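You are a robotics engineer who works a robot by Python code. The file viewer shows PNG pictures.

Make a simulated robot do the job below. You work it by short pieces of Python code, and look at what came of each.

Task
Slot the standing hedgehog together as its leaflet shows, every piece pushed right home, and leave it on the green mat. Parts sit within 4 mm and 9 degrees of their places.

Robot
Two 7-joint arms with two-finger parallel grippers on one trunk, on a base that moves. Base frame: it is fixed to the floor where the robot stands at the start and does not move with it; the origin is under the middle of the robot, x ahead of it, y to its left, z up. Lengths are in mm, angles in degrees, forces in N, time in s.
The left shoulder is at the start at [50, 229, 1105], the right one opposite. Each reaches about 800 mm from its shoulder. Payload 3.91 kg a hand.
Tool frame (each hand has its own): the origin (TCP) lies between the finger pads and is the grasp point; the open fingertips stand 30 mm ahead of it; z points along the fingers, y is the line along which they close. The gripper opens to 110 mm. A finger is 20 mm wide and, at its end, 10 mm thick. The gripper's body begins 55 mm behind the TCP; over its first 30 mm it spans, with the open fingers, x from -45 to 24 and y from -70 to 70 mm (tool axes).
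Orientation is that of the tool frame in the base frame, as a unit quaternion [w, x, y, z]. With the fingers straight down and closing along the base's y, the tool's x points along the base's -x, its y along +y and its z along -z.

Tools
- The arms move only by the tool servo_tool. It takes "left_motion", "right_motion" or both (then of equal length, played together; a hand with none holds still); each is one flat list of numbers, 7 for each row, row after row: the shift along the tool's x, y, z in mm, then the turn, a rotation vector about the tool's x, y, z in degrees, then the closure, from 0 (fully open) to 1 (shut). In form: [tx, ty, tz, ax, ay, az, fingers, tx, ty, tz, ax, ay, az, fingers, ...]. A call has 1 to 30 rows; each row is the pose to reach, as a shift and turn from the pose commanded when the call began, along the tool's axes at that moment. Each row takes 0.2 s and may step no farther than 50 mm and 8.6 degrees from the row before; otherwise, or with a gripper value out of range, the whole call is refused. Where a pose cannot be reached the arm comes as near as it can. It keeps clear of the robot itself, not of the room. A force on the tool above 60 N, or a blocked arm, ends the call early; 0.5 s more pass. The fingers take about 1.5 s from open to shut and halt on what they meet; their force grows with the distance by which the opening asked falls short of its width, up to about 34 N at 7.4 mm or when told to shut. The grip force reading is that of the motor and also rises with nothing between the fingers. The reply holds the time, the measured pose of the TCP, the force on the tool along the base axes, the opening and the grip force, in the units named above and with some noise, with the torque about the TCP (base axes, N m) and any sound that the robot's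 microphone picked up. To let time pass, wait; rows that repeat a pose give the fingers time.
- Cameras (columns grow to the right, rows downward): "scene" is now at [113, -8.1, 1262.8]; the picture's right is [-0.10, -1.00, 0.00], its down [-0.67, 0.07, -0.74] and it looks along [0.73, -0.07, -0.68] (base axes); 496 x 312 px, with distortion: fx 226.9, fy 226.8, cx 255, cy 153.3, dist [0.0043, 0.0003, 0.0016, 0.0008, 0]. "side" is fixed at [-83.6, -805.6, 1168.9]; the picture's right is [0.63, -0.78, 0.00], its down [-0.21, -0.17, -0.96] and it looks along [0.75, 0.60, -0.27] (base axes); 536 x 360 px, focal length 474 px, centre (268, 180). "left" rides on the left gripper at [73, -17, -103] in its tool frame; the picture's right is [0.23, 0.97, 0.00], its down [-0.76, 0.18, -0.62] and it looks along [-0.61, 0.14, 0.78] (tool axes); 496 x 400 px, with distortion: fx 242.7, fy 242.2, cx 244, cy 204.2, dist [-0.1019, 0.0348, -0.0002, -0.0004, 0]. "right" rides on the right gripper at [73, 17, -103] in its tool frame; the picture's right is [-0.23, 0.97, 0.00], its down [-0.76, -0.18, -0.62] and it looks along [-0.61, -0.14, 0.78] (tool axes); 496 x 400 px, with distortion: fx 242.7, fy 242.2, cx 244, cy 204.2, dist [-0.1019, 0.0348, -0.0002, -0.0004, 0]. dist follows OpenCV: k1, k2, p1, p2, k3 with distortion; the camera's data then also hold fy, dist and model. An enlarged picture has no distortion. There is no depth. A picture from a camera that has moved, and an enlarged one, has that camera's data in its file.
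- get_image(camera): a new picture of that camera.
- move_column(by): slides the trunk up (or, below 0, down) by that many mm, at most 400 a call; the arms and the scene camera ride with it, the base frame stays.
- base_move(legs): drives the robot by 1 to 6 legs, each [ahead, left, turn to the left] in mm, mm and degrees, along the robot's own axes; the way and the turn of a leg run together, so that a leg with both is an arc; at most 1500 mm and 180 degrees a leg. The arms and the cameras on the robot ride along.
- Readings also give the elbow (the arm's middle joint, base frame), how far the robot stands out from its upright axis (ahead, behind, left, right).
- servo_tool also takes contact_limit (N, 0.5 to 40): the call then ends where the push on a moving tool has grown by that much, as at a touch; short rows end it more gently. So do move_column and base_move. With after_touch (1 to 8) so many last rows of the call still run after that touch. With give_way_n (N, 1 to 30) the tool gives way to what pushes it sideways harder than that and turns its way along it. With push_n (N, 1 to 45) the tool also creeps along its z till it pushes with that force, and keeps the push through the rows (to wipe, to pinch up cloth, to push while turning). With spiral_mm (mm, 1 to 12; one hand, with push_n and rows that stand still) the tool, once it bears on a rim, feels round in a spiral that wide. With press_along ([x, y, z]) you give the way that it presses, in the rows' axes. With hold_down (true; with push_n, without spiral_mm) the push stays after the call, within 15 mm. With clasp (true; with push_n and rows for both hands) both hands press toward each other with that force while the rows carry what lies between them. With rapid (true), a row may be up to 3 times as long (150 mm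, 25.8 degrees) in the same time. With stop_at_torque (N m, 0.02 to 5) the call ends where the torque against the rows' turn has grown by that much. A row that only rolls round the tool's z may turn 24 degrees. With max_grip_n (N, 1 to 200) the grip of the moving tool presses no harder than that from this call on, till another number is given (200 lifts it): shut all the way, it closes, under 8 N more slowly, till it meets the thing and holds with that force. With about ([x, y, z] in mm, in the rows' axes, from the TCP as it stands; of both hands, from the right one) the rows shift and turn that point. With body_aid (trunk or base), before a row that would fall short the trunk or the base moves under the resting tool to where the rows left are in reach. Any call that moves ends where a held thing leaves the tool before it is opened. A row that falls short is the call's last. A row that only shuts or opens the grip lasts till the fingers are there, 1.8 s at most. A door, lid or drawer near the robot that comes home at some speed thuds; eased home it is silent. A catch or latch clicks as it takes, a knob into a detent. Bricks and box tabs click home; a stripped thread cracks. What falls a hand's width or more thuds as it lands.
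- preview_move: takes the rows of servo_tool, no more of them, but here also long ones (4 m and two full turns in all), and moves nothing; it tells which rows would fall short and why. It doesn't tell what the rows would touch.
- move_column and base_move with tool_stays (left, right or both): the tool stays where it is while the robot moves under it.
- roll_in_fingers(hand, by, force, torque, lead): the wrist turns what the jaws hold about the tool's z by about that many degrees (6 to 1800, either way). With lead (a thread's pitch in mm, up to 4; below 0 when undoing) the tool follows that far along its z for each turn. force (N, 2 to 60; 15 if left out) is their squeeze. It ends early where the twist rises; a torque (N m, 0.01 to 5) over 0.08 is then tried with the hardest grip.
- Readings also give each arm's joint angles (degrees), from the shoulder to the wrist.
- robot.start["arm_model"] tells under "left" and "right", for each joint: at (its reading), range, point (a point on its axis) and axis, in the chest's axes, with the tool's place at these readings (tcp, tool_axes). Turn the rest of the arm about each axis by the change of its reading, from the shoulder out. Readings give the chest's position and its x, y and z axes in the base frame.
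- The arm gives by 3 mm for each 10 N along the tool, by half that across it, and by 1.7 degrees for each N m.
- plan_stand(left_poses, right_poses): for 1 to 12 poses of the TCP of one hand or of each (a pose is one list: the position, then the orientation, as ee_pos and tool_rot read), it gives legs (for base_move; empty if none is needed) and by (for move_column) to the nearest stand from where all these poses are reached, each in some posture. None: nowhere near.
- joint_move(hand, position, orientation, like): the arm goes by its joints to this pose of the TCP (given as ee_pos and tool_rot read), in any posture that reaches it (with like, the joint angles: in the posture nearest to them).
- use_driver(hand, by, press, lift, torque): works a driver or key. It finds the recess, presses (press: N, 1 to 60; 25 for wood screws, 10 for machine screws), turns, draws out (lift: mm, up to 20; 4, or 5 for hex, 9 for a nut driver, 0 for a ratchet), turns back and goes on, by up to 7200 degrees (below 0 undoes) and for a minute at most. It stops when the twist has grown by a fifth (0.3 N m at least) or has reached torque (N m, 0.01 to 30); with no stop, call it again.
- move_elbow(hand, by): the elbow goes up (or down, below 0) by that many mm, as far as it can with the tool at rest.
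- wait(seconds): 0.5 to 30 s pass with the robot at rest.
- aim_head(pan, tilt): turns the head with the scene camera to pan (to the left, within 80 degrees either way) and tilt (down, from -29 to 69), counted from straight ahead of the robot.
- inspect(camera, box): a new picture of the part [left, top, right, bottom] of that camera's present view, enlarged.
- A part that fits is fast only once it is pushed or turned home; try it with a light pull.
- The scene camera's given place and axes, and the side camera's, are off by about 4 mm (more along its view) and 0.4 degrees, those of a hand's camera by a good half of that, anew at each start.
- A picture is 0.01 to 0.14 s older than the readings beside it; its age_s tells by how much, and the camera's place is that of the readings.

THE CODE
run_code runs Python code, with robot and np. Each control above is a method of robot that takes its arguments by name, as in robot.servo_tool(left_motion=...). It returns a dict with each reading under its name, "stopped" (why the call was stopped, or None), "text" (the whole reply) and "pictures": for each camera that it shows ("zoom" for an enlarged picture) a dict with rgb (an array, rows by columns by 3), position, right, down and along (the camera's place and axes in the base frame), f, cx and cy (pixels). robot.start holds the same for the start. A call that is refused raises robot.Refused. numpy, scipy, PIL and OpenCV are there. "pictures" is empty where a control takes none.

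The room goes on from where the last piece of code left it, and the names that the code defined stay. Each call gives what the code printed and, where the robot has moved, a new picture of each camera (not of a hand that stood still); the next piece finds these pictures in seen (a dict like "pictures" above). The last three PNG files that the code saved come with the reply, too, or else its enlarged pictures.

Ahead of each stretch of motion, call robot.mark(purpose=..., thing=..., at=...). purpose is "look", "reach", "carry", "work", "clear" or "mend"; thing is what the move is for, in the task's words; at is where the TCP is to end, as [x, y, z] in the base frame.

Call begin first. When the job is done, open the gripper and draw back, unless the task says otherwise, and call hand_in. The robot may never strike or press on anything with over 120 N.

Request:
begin()

```text
The code runs in /workdir/runs/start0.
time_s: 0.0
left_ee_pos: [502.6, 13.4, 1083.7]
left_tool_rot: [0.0, 0.0, 1.0, 0.001]
left_contact_force: [0.3, -0.3, -0.5]
left_torque: [-0.02, 0.01, 0.0]
left_opening: 109.9
left_gripper_force: 0.1
left_joint angles: [108.1, 9.2, -86.2, 67.8, -75.7, 102.7, -119.2]
left_elbow: [343.1, 260.8, 1201.5]
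right_ee_pos: [318.7, -360.5, 1032.3]
right_tool_rot: [0.0, 0.001, 1.0, 0.0]
right_contact_force: [-0.3, 0.0, -0.6]
right_torque: [-0.03, 0.06, 0.01]
right_opening: 110.1
right_gripper_force: 0.0
right_joint angles: [2.7, 109.1, 11.7, 124.1, 113.8, -90.7, 35.9]
right_elbow: [66.4, -524.3, 1210.1]
trunk travel left (down, up): [-325.0, 178.0]
robot x, y, heading: [-1.3, -0.8, 0.2]
stands out: [549.0, 295.0, 322.0, 593.0]
chest position: [-0.4, 0.3, 1105.3]
chest axes: [[1.0, 0.0, 0.0], [0.0, 1.0, 0.0], [0.0, 0.0, 1.0]]
head pan, tilt: [-5.5, 42.7]
at 0 s; pictures: scene, right, left, side
```

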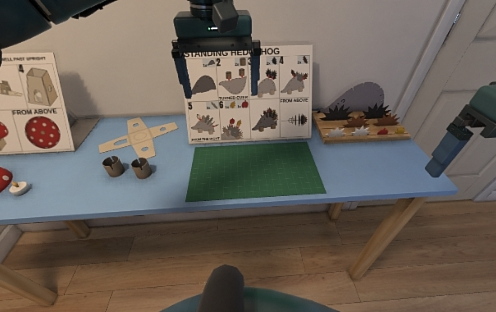

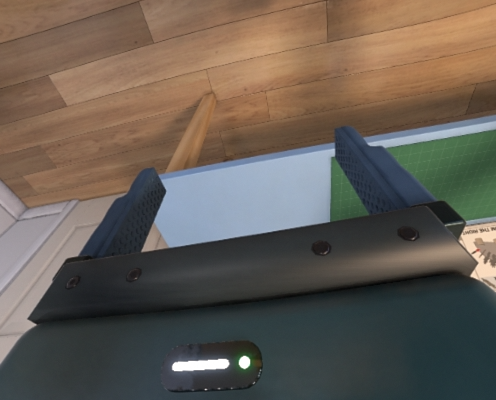

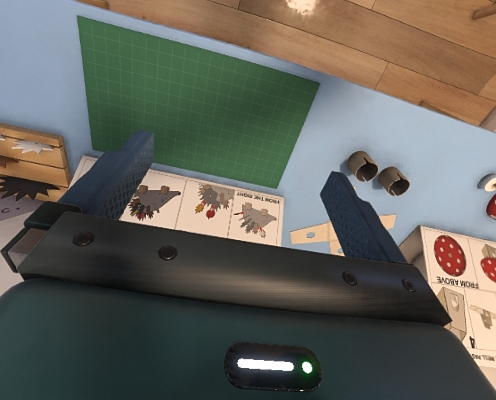

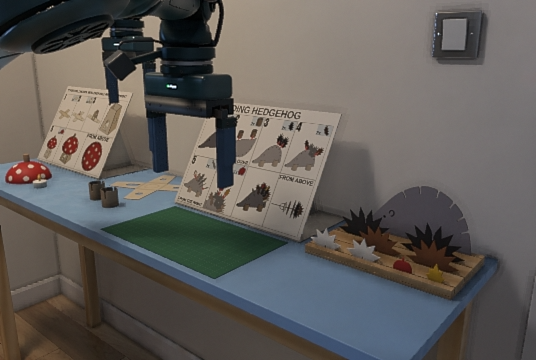

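```python
import os, json
from PIL import Image
print(os.getcwd())
def save(p,name):
    Image.fromarray(p['rgb']).save(name)
r=robot.inspect(camera='scene',box=[180,35,320,150]); z1=r['pictures']['zoom']; save(z1,'a.png')
r=robot.inspect(camera='scene',box=[305,70,420,150]); z2=r['pictures']['zoom']; save(z2,'b.png')
r=robot.inspect(camera='side',box=[295,175,495,305]); z3=r['pictures']['zoom']; save(z3,'c.png')
print(r['text'])
print({k:v for k,v in z3.items() if k!='rgb'}, z3['rgb'].shape)
print(robot.start.keys())
print(robot.start['arm_model'])
```

```text
/workdir/runs/start0
2.68 times; it has an f, cx and cy of its own
{'position': array([ -83.6, -805.6, 1168.9]), 'right': array([ 0.6251, -0.7805,  0.    ]), 'down': array([-0.2115, -0.1694, -0.9626]), 'along': array([ 0.7513,  0.6017, -0.271 ]), 'f': 1270.1, 'cx': -72.4, 'cy': 19.2, 'age_s': 0.03} (360, 536, 3)
dict_keys(['stopped', 'text', 'time_s', 'left_ee_pos', 'left_tool_rot', 'left_contact_force', 'left_torque', 'left_opening', 'left_gripper_force', 'left_joint angles', 'left_elbow', 'right_ee_pos', 'right_tool_rot', 'right_contact_force', 'right_torque', 'right_opening', 'right_gripper_force', 'right_joint angles', 'right_elbow', 'trunk travel left (down, up)', 'robot x, y, heading', 'stands out', 'chest position', 'chest axes', 'head pan, tilt', 'pictures', 'arm_model'])
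{'left': {'at': [108.12, 9.2, -86.17, 67.79, -75.67, 102.75, -119.2], 'range': [[-66.0, 170.0], [-23.0, 147.0], [-147.0, 147.0], [2.0, 144.0], [-164.0, 164.0], [-115.0, 115.0], [-172.0, 172.0]], 'point': [[50.0, 164.6, 0.0], [50.0, 229.0, 0.0], [137.2, 243.9, 28.6], [343.4, 258.9, 97.5], [405.5, 187.6, 123.5], [502.6, 13.9, 168.5], [502.6, 13.9, 113.5]], 'axis': [[0.0, -1.0, 0.0], [-0.3111, 0.0, 0.9504], [-0.9381, -0.16, -0.3071], [0.3205, -0.0659, -0.9449], [-0.4758, 0.8514, -0.2207], [0.8729, 0.4879, 0.0001], [-0.0001, 0.0, 1.0]], 'slides': [False, False, False, False, False, False, False], 'tcp': [502.6, 13.9, -21.5], 'tool_axes': [[-1.0, 0.0, -0.0001], [0.0, 1.0, 0.0], [0.0001, 0.0, -1.0]]}, 'right': {'at': [2.71, 109.07, 11.66, 124.15, 113.76, -90.75, 35.87], 'range': [[-66.0, 170.0], [-23.0, 147.0], [-147.0, 147.0], [2.0, 144.0], [-164.0, 164.0], [-115.0, 115.0], [-172.0, 172.0]], 'point': [[50.0, -164.6, 0.0], [50.0, -229.0, 0.0], [48.6, -316.9, 30.3], [64.6, -520.7, 105.9], [153.0, -479.4, 115.2], [318.5, -360.0, 117.9], [318.5, -360.0, 62.9]], 'axis': [[0.0, -1.0, 0.0], [-0.9989, 0.0, -0.0474], [-0.0155, -0.9451, 0.3263], [-0.2458, 0.32, 0.915], [0.8108, 0.5852, 0.0131], [0.5852, -0.8109, 0.0004], [0.0003, -0.0002, -1.0]], 'slides': [False, False, False, False, False, False, False], 'tcp': [318.5, -360.1, -72.1], 'tool_axes': [[-1.0, 0.001, -0.0003], [0.001, 1.0, -0.0002], [0.0003, -0.0002, -1.0]]}}
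at 0 s; pictures: a.png, b.png, c.png
```

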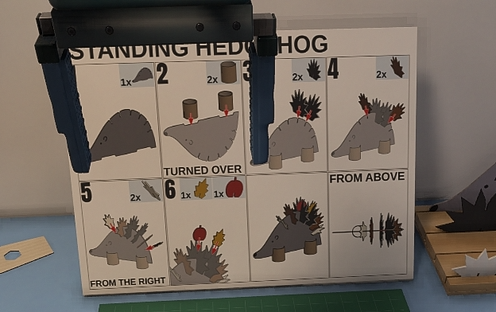

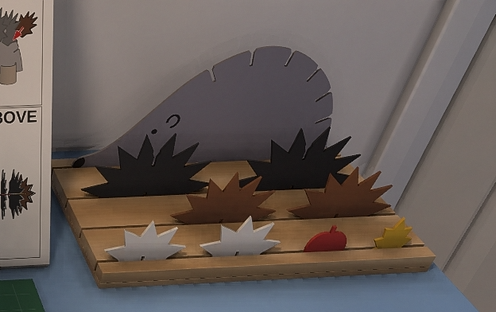

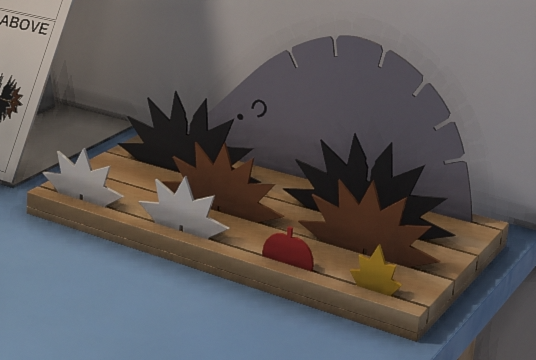

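```python
def zoom(cam,box,name,scale=2):
    r=robot.inspect(camera=cam,box=box); z=r['pictures']['zoom']
    im=Image.fromarray(z['rgb']); 
    if scale!=1: im=im.resize((int(im.width*scale),int(im.height*scale)),Image.BICUBIC)
    im.save(name); return z
zoom('scene',[186,52,256,98],'a.png')
zoom('scene',[248,52,318,98],'b.png')
zoom('scene',[186,96,256,142],'c.png')
```

```text
at 0 s; pictures: a.png, b.png, c.png
```

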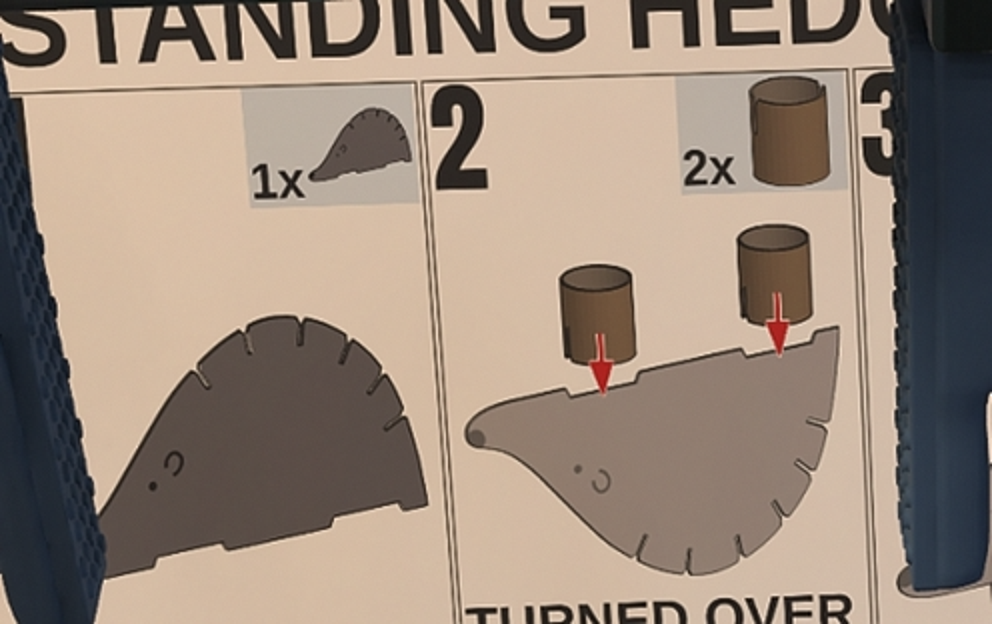

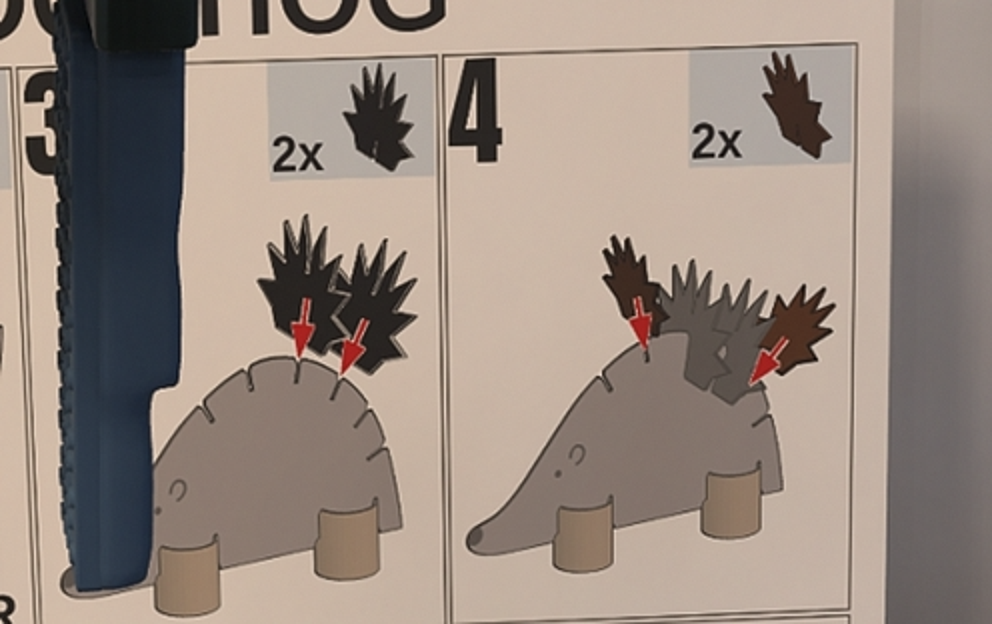

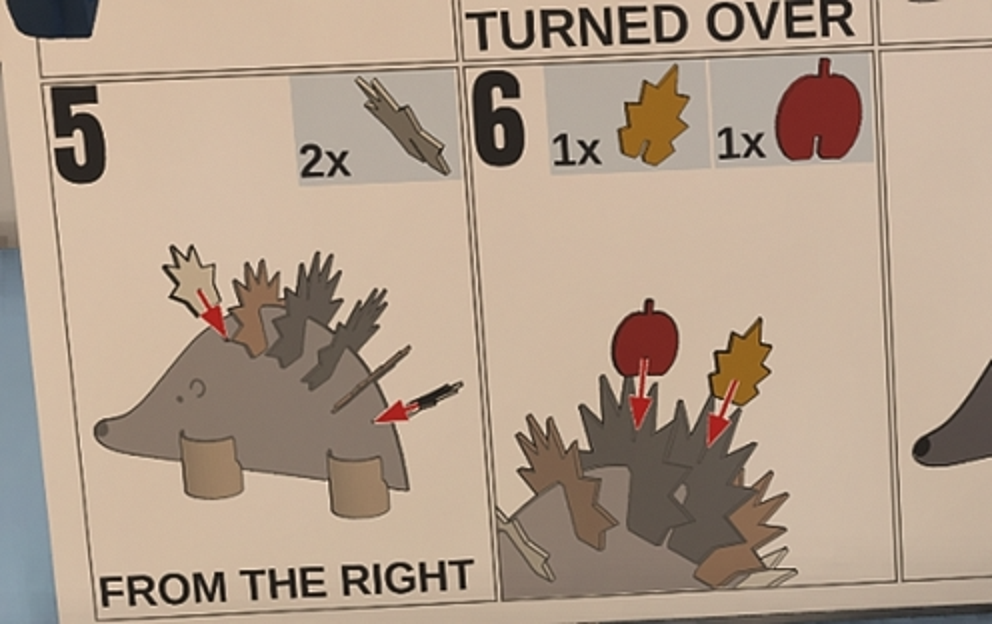

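```python
zoom('scene',[248,96,318,142],'a.png')
zoom('scene',[90,140,170,190],'b.png')
zoom('side',[170,95,350,245],'c.png')
```

```text
at 0 s; pictures: a.png, b.png, c.png
```

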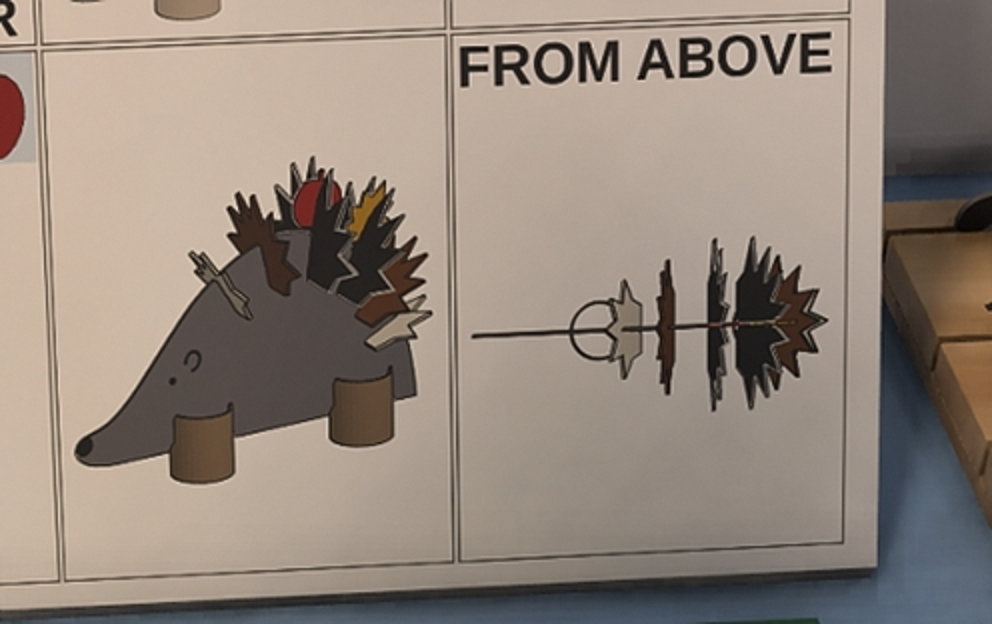

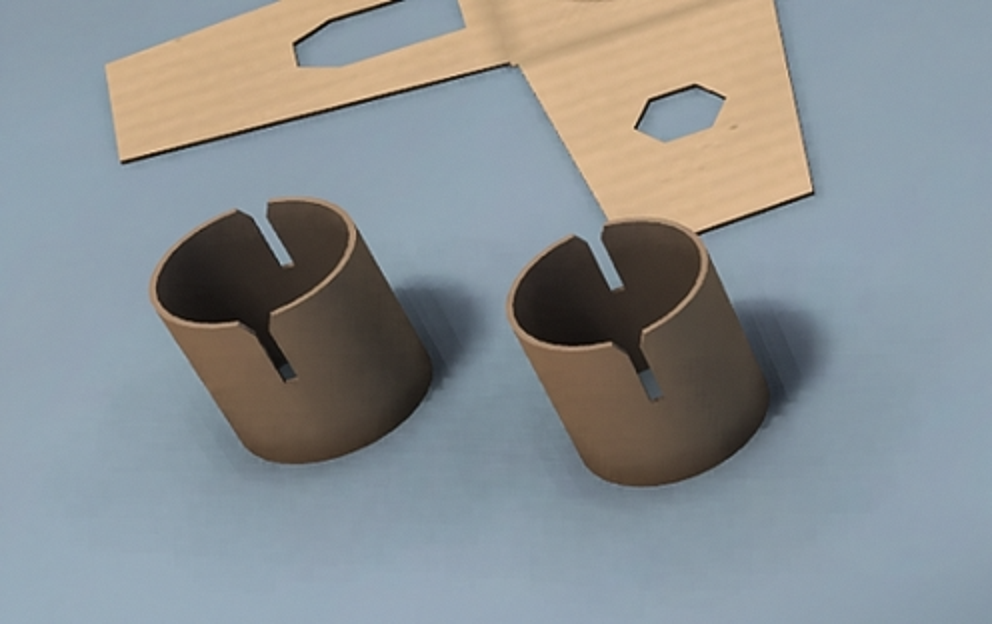

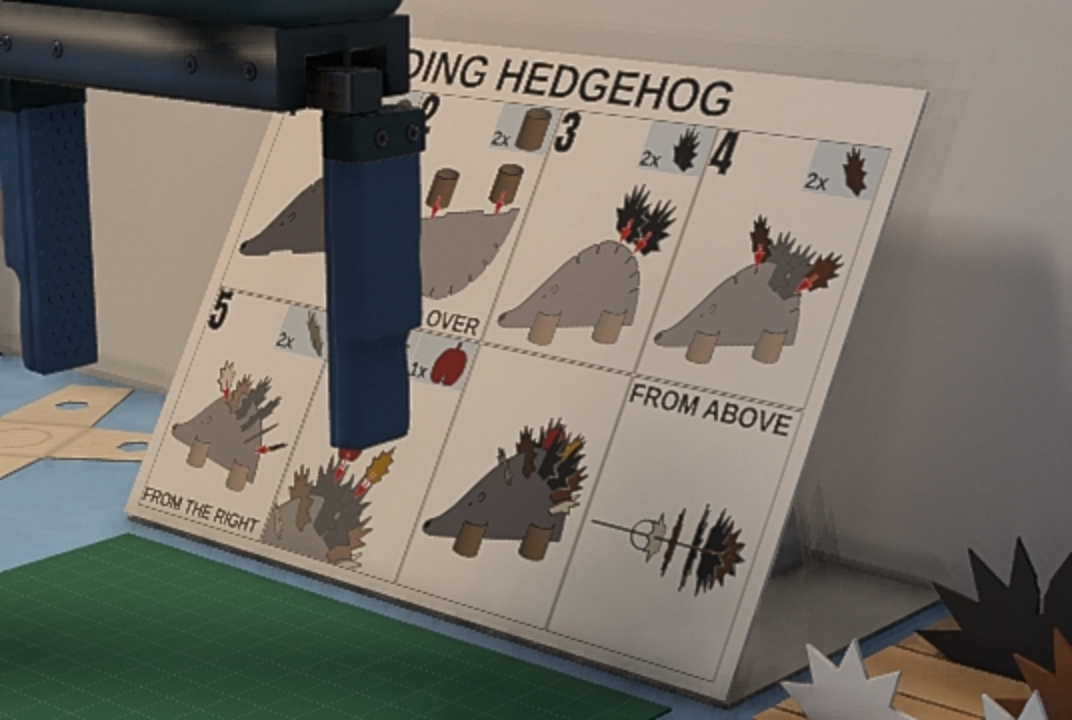

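```python
Z={}
Z['s1']=zoom('side',[385,180,475,260],'a.png')
Z['s2']=zoom('side',[305,195,395,270],'b.png')
Z['s3']=zoom('side',[385,220,475,300],'c.png')
for k in Z: print({a:b for a,b in Z[k].items() if a!='rgb'},Z[k]['rgb'].shape)
```

```text
{'position': array([ -83.6, -805.6, 1168.9]), 'right': array([ 0.6251, -0.7805,  0.    ]), 'down': array([-0.2115, -0.1694, -0.9626]), 'along': array([ 0.7513,  0.6017, -0.271 ]), 'f': 2132.6, 'cx': -461.0, 'cy': 0.0, 'age_s': 0.03} (360, 536, 3)
{'position': array([ -83.6, -805.6, 1168.9]), 'right': array([ 0.6251, -0.7805,  0.    ]), 'down': array([-0.2115, -0.1694, -0.9626]), 'along': array([ 0.7513,  0.6017, -0.271 ]), 'f': 2274.8, 'cx': -125.6, 'cy': -72.0, 'age_s': 0.03} (360, 536, 3)
{'position': array([ -83.6, -805.6, 1168.9]), 'right': array([ 0.6251, -0.7805,  0.    ]), 'down': array([-0.2115, -0.1694, -0.9626]), 'along': array([ 0.7513,  0.6017, -0.271 ]), 'f': 2132.6, 'cx': -461.0, 'cy': -180.0, 'age_s': 0.03} (360, 536, 3)
at 0 s; pictures: a.png, b.png, c.png
```

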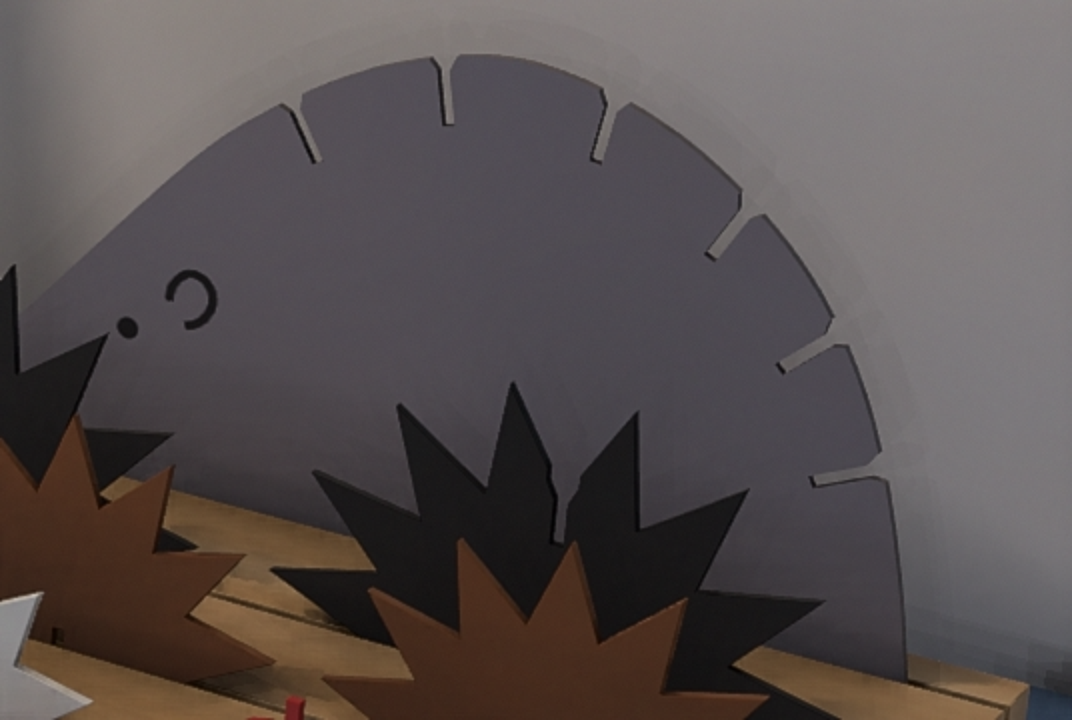

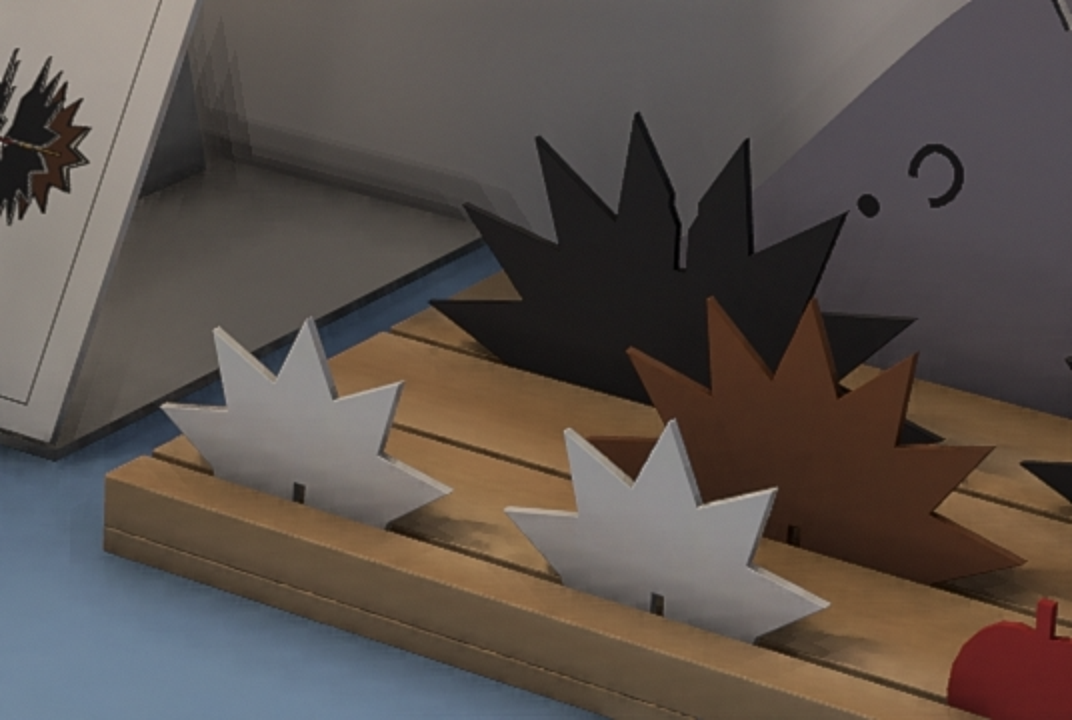

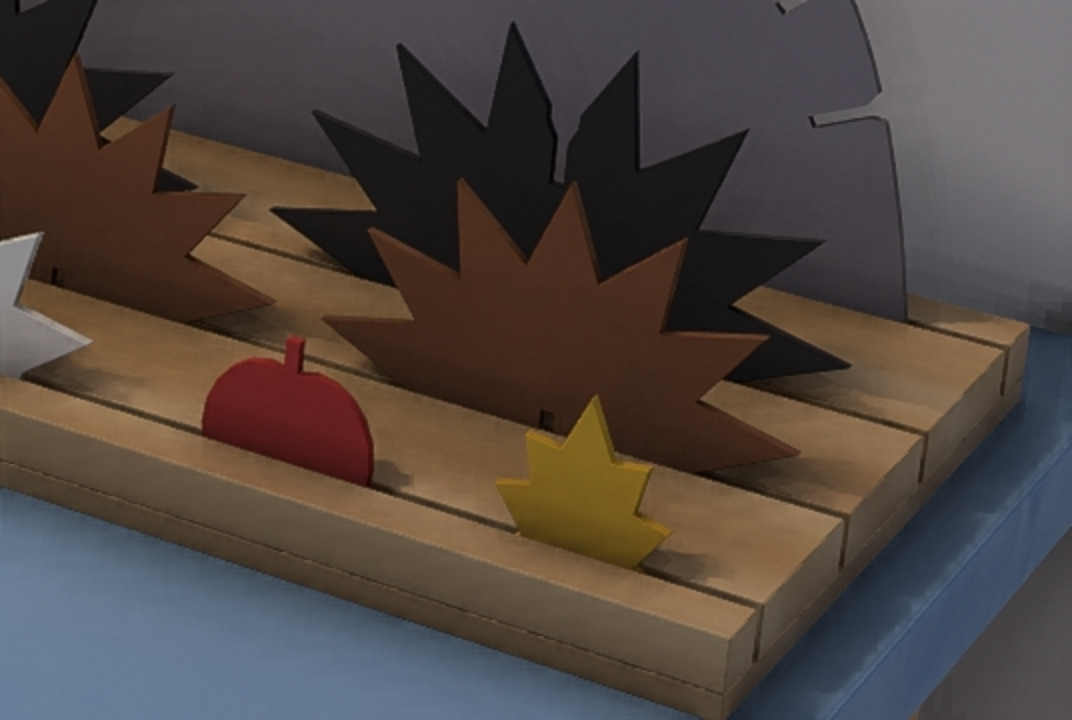

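```python
Z['c1']=zoom('scene',[315,76,398,128],'a.png')
Z['c2']=zoom('scene',[322,100,412,146],'b.png')
Z['s4']=zoom('side',[70,165,160,225],'c.png')
for k in ['c1','c2','s4']: print({a:b for a,b in Z[k].items() if a!='rgb'},Z[k]['rgb'].shape)
print({a:b for a,b in robot.start['pictures']['scene'].items() if a!='rgb'})
print({a:b for a,b in robot.start['pictures']['left'].items() if a!='rgb'})
```

```text
{'position': array([ 113. ,   -8.1, 1262.8]), 'right': array([-0.0962, -0.9954,  0.    ]), 'down': array([-0.6745,  0.0652, -0.7354]), 'along': array([ 0.732 , -0.0707, -0.6776]), 'f': 1359.5, 'cx': -358.8, 'cy': 463.4, 'age_s': 0.036} (312, 496, 3)
{'position': array([ 113. ,   -8.1, 1262.8]), 'right': array([-0.0962, -0.9954,  0.    ]), 'down': array([-0.6745,  0.0652, -0.7354]), 'along': array([ 0.732 , -0.0707, -0.6776]), 'f': 1256.5, 'cx': -370.8, 'cy': 323.7, 'age_s': 0.036} (312, 496, 3)
{'position': array([ -83.6, -805.6, 1168.9]), 'right': array([ 0.6251, -0.7805,  0.    ]), 'down': array([-0.2115, -0.1694, -0.9626]), 'along': array([ 0.7513,  0.6017, -0.271 ]), 'f': 2822.4, 'cx': 1179.2, 'cy': 90.7, 'age_s': 0.03} (360, 536, 3)
{'position': array([ 113. ,   -8.1, 1262.8]), 'right': array([-0.0962, -0.9954,  0.    ]), 'down': array([-0.6745,  0.0652, -0.7354]), 'along': array([ 0.732 , -0.0707, -0.6776]), 'f': 226.9, 'cx': 255.0, 'cy': 153.3, 'fy': 226.8, 'dist': array([0.0043, 0.0003, 0.0016, 0.0008, 0.    ]), 'model': 'radial', 'age_s': 0.036}
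{'position': array([ 428.9,   -2.3, 1186.2]), 'right': array([-0.2249,  0.9743,  0.    ]), 'down': array([0.7626, 0.176 , 0.6224]), 'along': array([ 0.6065,  0.1401, -0.7827]), 'f': 242.7, 'cx': 244.0, 'cy': 204.2, 'fy': 242.2, 'dist': array([-0.1019,  0.0348, -0.0002, -0.0004,  0.    ]), 'model': 'radial', 'age_s': 0.031}
at 0 s; pictures: a.png, b.png, c.png
```

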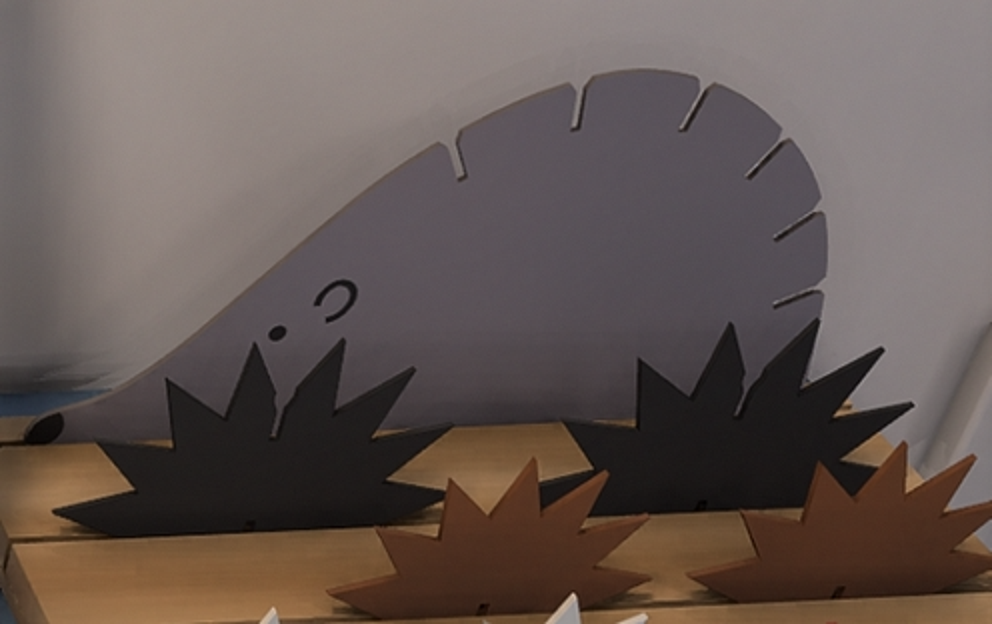

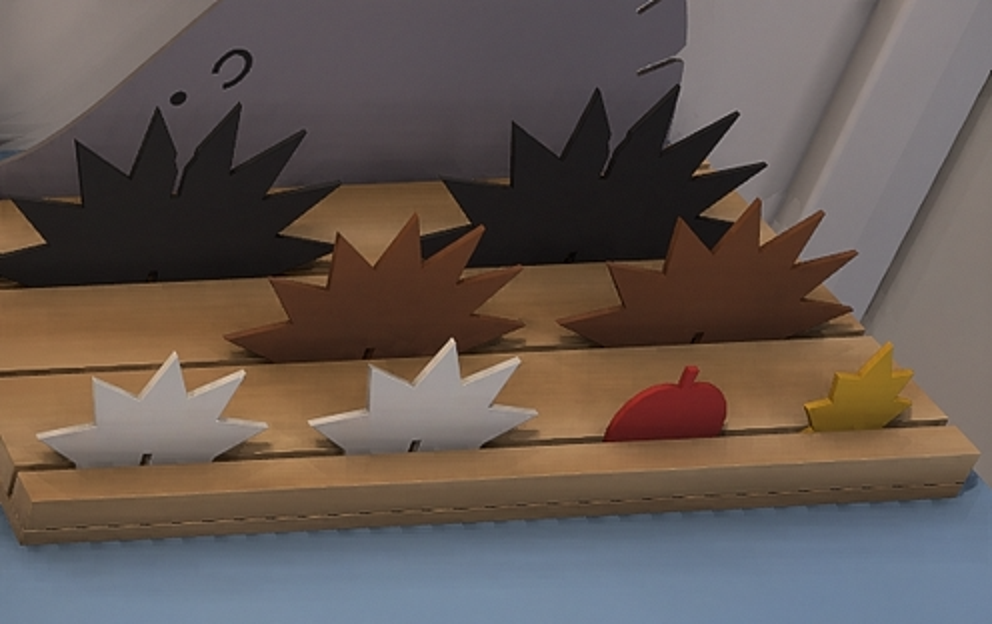

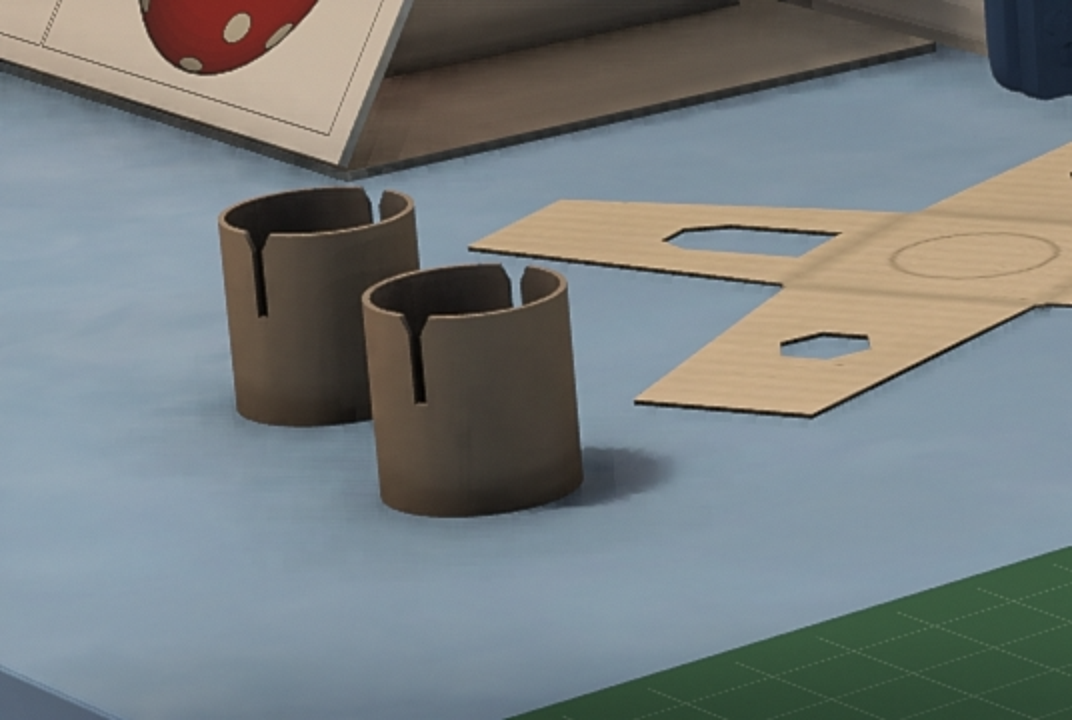

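```python
import cv2
from scipy.spatial.transform import Rotation as Rot
from scipy.optimize import least_squares
np.set_printoptions(precision=2,suppress=True,linewidth=150)
Z['c3']=zoom('scene',[90,140,170,190],'t.png'); os.remove('t.png')
def camR(p): return np.array([p['right'],p['down'],p['along']],float).T
def ray(p,u,v,s=1):
    u=u/s; v=v/s
    if 'dist' in p and p['dist'] is not None:
        K=np.array([[p['f'],0,p['cx']],[0,p.get('fy',p['f']),p['cy']],[0,0,1]])
        x,y=cv2.undistortPoints(np.array([[[u,v]]],float),K,np.array(p['dist'],float))[0,0]
    else:
        x=(u-p['cx'])/p['f']; y=(v-p['cy'])/p['f']
    d=camR(p)@np.array([x,y,1.]); return np.array(p['position'],float),d/np.linalg.norm(d)
def proj(p,X,s=1):
    X=np.atleast_2d(X); c=(X-np.array(p['position']))@camR(p)
    x=c[:,0]/c[:,2]; y=c[:,1]/c[:,2]
    if 'dist' in p and p['dist'] is not None:
        k1,k2,p1,p2,k3=p['dist']; r2=x*x+y*y; k=1+k1*r2+k2*r2*r2+k3*r2**3
        x,y=x*k+2*p1*x*y+p2*(r2+2*x*x), y*k+p1*(r2+2*y*y)+2*p2*x*y
    return s*np.c_[p['f']*x+p['cx'],p.get('fy',p['f'])*y+p['cy']]
def tri(*rays):
    A=np.zeros((3,3)); b=np.zeros(3)
    for o,d in rays:
        M=np.eye(3)-np.outer(d,d); A+=M; b+=M@o
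    X=np.linalg.solve(A,b)
    return X,[float(np.linalg.norm((np.eye(3)-np.outer(d,d))@(X-o))) for o,d in rays]
def hit(r,n,c):
    o,d=r; n=np.array(n,float); t=(np.dot(n,c)-n@o)/(n@d); return o+t*d
def hitz(r,z): return hit(r,[0,0,1],np.array([0,0,z]))
pairs={
'slot1':(('s1',318,162),('c1',461,180)),
'slot2':(('s1',449,125),('c1',575,130)),
'slot3':(('s1',597,162),('c1',683,131)),
'slot4':(('s1',710,257),('c1',748,179)),
'slot5':(('s1',780,369),('c1',775,239)),
'slot6':(('s1',812,482),('c1',775,306)),
'eye':(('s1',127,327),('c1',277,333)),
'bkR_t4':(('s1',513,382),('c1',730,322)),
'bkR_t5':(('s1',637,412),('c1',818,319)),
'bkR_t3':(('s1',400,404),('c1',639,358)),
'bkR_t6':(('s1',748,490),('c1',884,347)),
'bkR_t7':(('s1',825,601),('c1',914,403)),
'bkR_slot':(('s1',558,544),('c1',738,417)),
'bkL_t4':(('s2',638,113),('c1',255,342)),
'bkL_t5':(('s2',748,138),('c1',344,338)),
'bkL_t3':(('s2',538,136),('c1',167,378)),
'bkL_t6':(('s2',847,212),('c1',415,367)),
'bkL_slot':(('s2',681,269),('c1',274,438)),
'brL_t3':(('s2',710,297),('c2',338,232)),
'brL_t4':(('s2',815,298),('c2',416,213)),
'brL_slot':(('s2',793,527),('c2',369,349)),
'brR_t3':(('s3',461,178),('c2',680,216)),
'brR_t4':(('s3',575,181),('c2',758,198)),
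'brR_slot':(('s3',546,411),('c2',700,333)),
'whL_t2':(('s2',216,327),('c2',94,376)),
'whL_t3':(('s2',310,318),('c2',175,351)),
'whL_slot':(('s2',299,484),('c2',147,454)),
'whR_t2':(('s2',567,429),('c2',371,365)),
'whR_t3':(('s2',673,420),('c2',452,338)),
'whR_slot':(('s2',657,594),('c2',416,440)),
'apple':(('s3',296,339),('c2',692,367)),
'leaf':(('s3',597,395),('c2',889,341)),
'rackFR':(('s3',728,640),('c2',979,452)),
'rackFL':(('s2',106,476),('c2',33,503)),
'rackFLb':(('s2',105,549),('c2',22,545)),
'tubeA_near':(('s4',420,404),('c3',657,400)),
'tubeB_near':(('s4',263,317),('c3',292,380)),
'tubeA_fartop':(('s4',515,266),('c3',589,230)),
'tubeB_fartop':(('s4',374,190),('c3',252,206)),
'tubeA_neartop':(('s4',414,316),('c3',627,338)),
'tubeB_neartop':(('s4',257,234),('c3',255,318)),
'cross1':(('s4',635,402),('c3',0,0)),
'cross2':(('s4',812,415),('c3',813,192)),
'cross3':(('s4',469,248),('c3',122,161)),
}
P0={}
for k,(a,b) in pairs.items():
    X,e=tri(ray(Z[a[0]],a[1],a[2],2),ray(Z[b[0]],b[1],b[2],2)); P0[k]=X; print(k,X,np.round(e,1))
S=robot.start['pictures']
for a,b in [((186,201),(102,228)),((326,193),(216,278)),((308,143),(287,241)),((195,148),(176,207))]:
    print('mat',tri(ray(S['scene'],*a),ray(S['side'],*b)))
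```

```text
slot1 [ 838.77 -439.3   865.26] [3. 3.]
slot2 [ 837.64 -469.78  880.64] [3. 3.]
slot3 [ 837.05 -504.1   878.92] [3.1 3.1]
slot4 [ 836.56 -530.86  862.27] [2.9 2.9]
slot5 [ 837.12 -548.3   840.27] [3.3 3.3]
slot6 [ 837.17 -557.77  816.07] [3.3 3.3]
eye [ 839.64 -394.75  814.1 ] [3.2 3.2]
bkR_t4 [ 787.01 -507.47  842.24] [3.1 3.1]
bkR_t5 [ 786.19 -534.57  842.18] [3.1 3.1]
bkR_t3 [ 787.2  -483.12  831.23] [3.1 3.1]
bkR_t6 [ 785.4  -559.3   831.32] [3.5 3.5]
bkR_t7 [ 784.96 -577.27  811.13] [3.3 3.3]
bkR_slot [ 785.04 -521.4   809.22] [3.5 3.5]
bkL_t4 [ 788.9  -361.73  842.61] [3.1 3.1]
bkL_t5 [ 788.45 -388.71  842.73] [3.1 3.1]
bkL_t3 [ 788.7  -337.34  831.94] [3.1 3.1]
bkL_t6 [ 787.71 -413.35  831.65] [3.3 3.3]
bkL_slot [ 787.26 -375.33  809.51] [3.3 3.3]
brL_t3 [ 739.48 -405.99  824.76] [3.2 3.2]
brL_t4 [ 739.48 -429.43  830.25] [3.2 3.2]
brL_slot [ 737.41 -429.08  779.84] [3.3 3.3]
brR_t3 [ 738.09 -516.78  824.59] [3.2 3.2]
brR_t4 [ 737.89 -540.1   830.04] [3.1 3.1]
brR_slot [ 735.26 -540.02  779.98] [3.4 3.4]
whL_t2 [ 692.34 -314.69  810.17] [3.4 3.4]
whL_t3 [ 692.46 -337.8   817.8 ] [3.3 3.3]
whL_slot [ 690.51 -337.76  780.48] [3.2 3.2]
whR_t2 [ 690.73 -400.16  809.58] [3.3 3.3]
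whR_t3 [ 691.36 -423.16  817.44] [3.3 3.3]
whR_slot [ 689.24 -423.05  780.38] [3.3 3.3]
apple [ 689.6  -503.74  802.22] [3.4 3.4]
leaf [ 689.34 -564.31  808.11] [3.3 3.3]
rackFR [ 672.2  -598.62  775.2 ] [3.8 3.8]
rackFL [ 676.14 -298.01  776.17] [3. 3.]
rackFLb [ 676.28 -298.21  759.17] [3.2 3.2]
tubeA_near [575.29 266.1  786.84] [3.1 3.1]
tubeB_near [589.5  351.05 787.11] [3.1 3.1]
tubeA_fartop [613.57 284.95 806.04] [2.9 2.9]
tubeB_fartop [629.68 366.18 805.96] [2.9 2.9]
tubeA_neartop [575.78 266.16 806.91] [3. 3.]
tubeB_neartop [590.16 351.2  806.89] [3.1 3.1]
cross1 [857.86 584.16 670.72] [25.7 25.7]
cross2 [672.05 259.94 761.01] [3.1 3.1]
cross3 [701.88 443.42 760.97] [3.1 3.1]
mat (array([481.49, 139.35, 764.06]), [2.4570227287294393, 2.457022728729631])
mat (array([ 474.65, -237.68,  760.58]), [2.0069144238349432, 2.006914423834791])
mat (array([ 683.81, -244.09,  765.14]), [0.7208461250182768, 0.7208461250181132])
mat (array([702.78, 138.51, 756.46]), [2.128765443757759, 2.128765443757897])
at 0 s; pictures: 017_zoom.png
```

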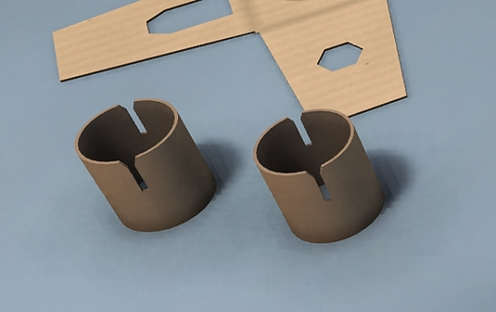

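```python
r=robot.inspect(camera='side',box=[140,70,245,195]); print(r.keys())
Z['g1']=zoom('side',[130,70,250,130],'a.png')
Z['g2']=zoom('side',[140,130,245,195],'b.png')
Z['g3']=zoom('scene',[165,25,275,100],'c.png')
```

```text
dict_keys(['stopped', 'text', '2.88 times; it has an f, cx and cy of its own', 'pictures'])
at 0 s; pictures: a.png, b.png, c.png
```

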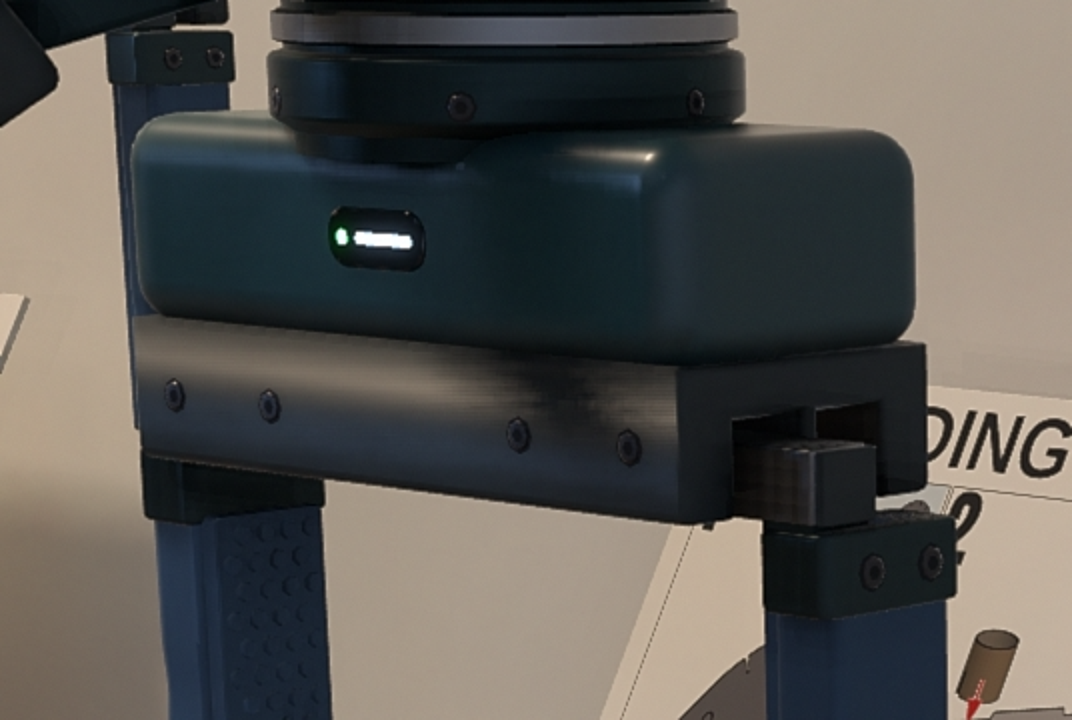

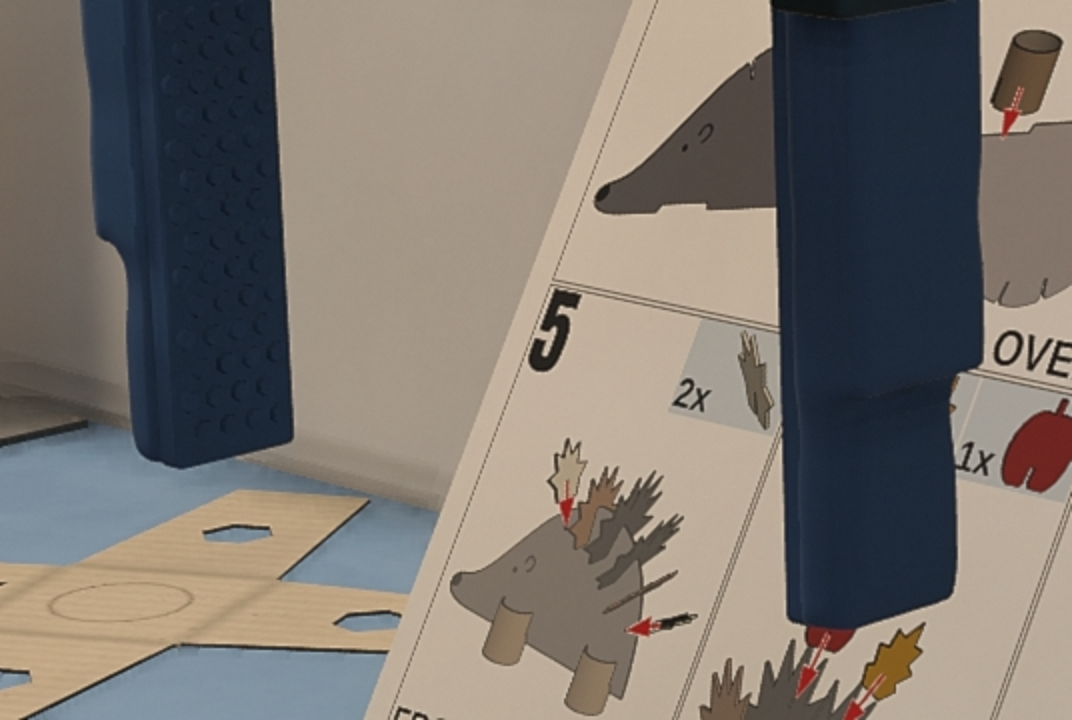

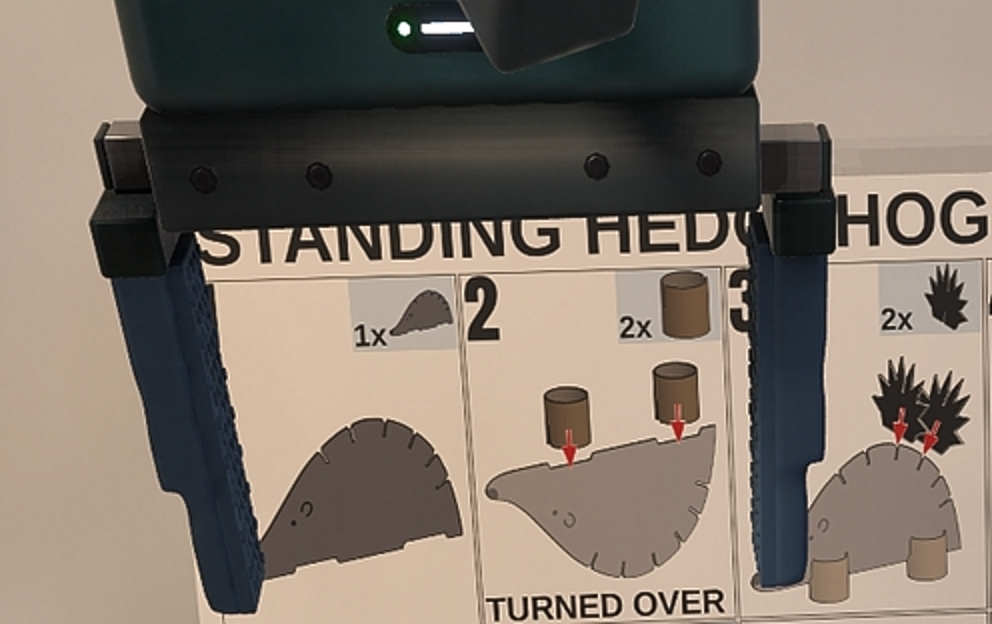

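```python
Z['l1']=zoom('left',[335,130,425,210],'a.png')
Z['l2']=zoom('left',[0,110,170,270],'b.png')
Z['g4']=zoom('scene',[410,80,496,185],'c.png')
```

```text
at 0 s; pictures: a.png, b.png, c.png
```

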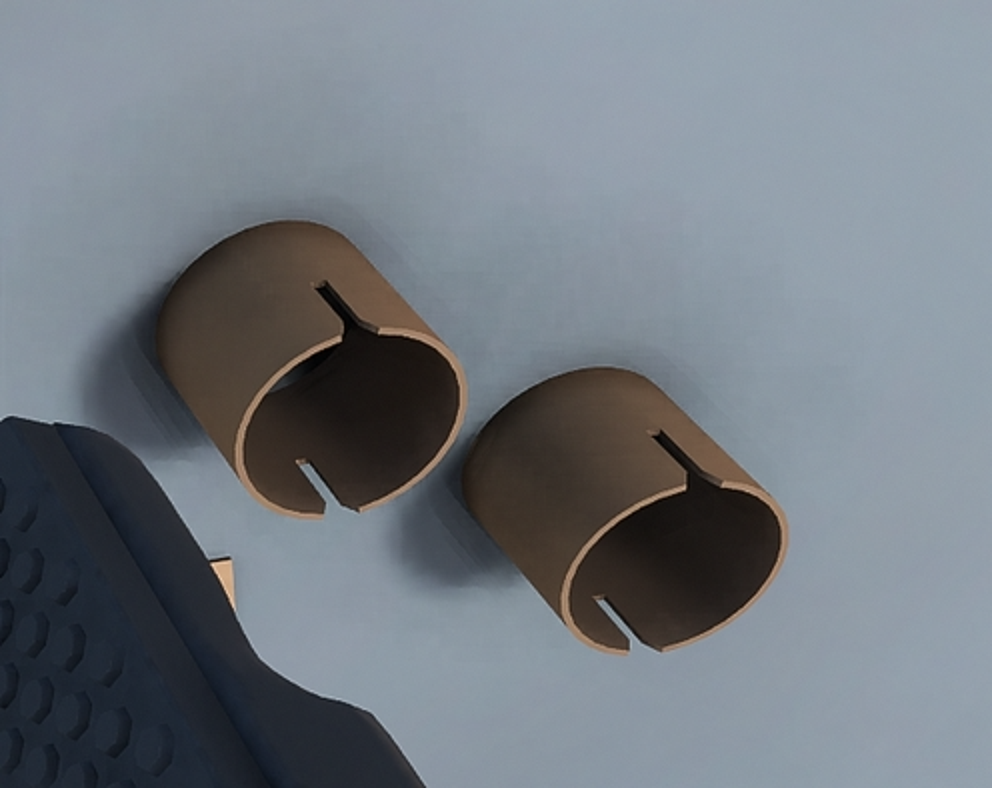

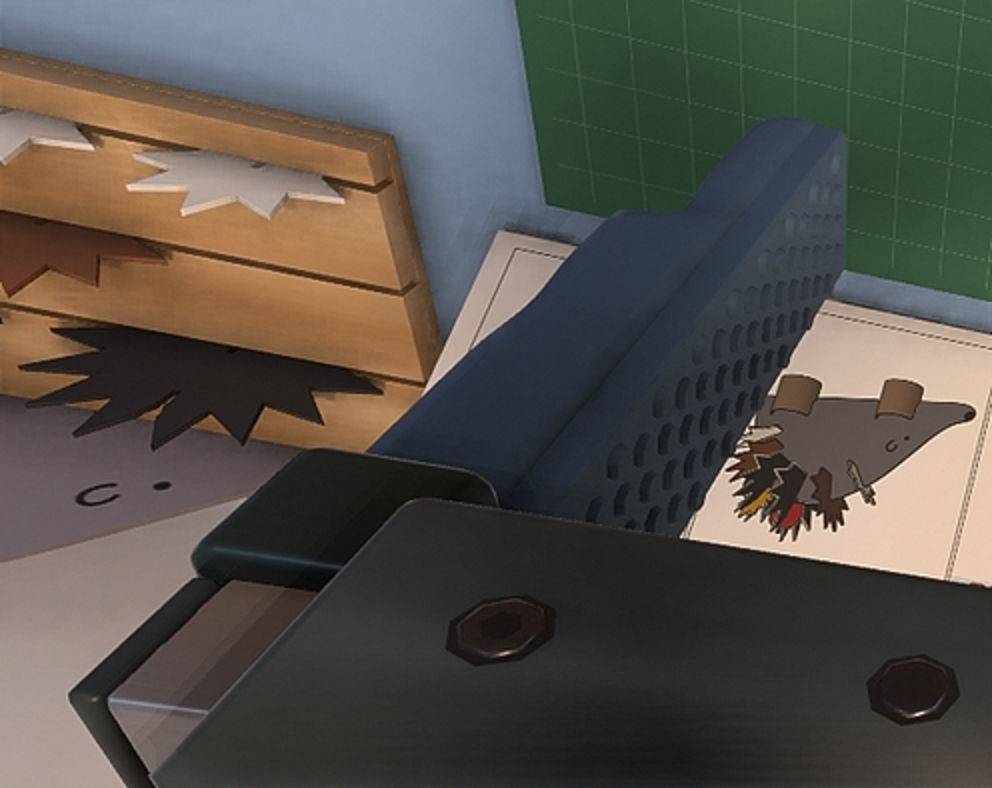

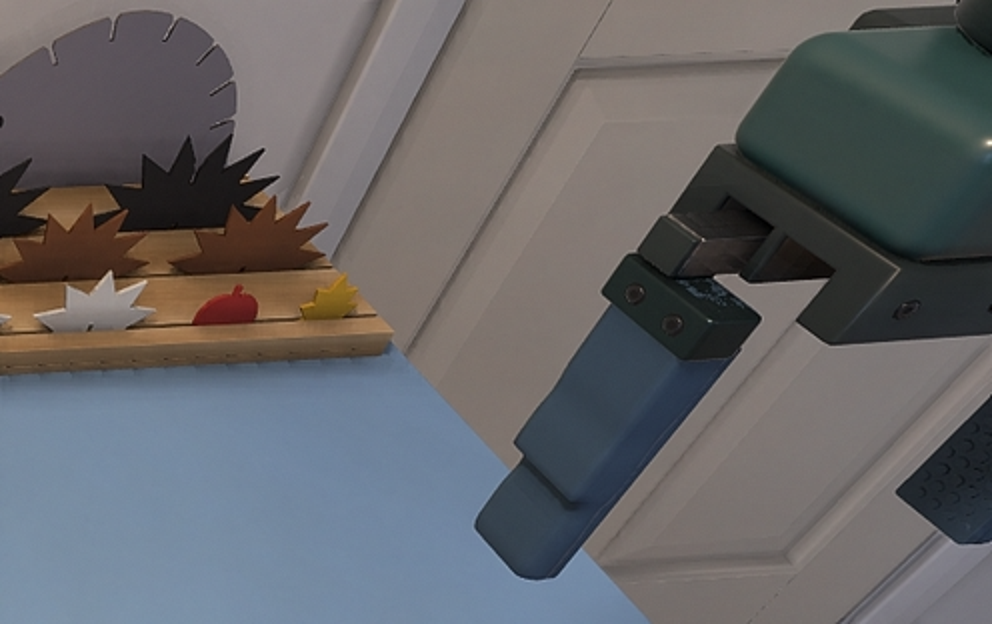

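```python
Z['l3']=zoom('left',[310,160,440,310],'a.png')
Z['r1']=zoom('right',[50,155,180,305],'b.png')
Z['r2']=zoom('right',[295,115,435,265],'c.png')
```

```text
at 0 s; pictures: a.png, b.png, c.png
```

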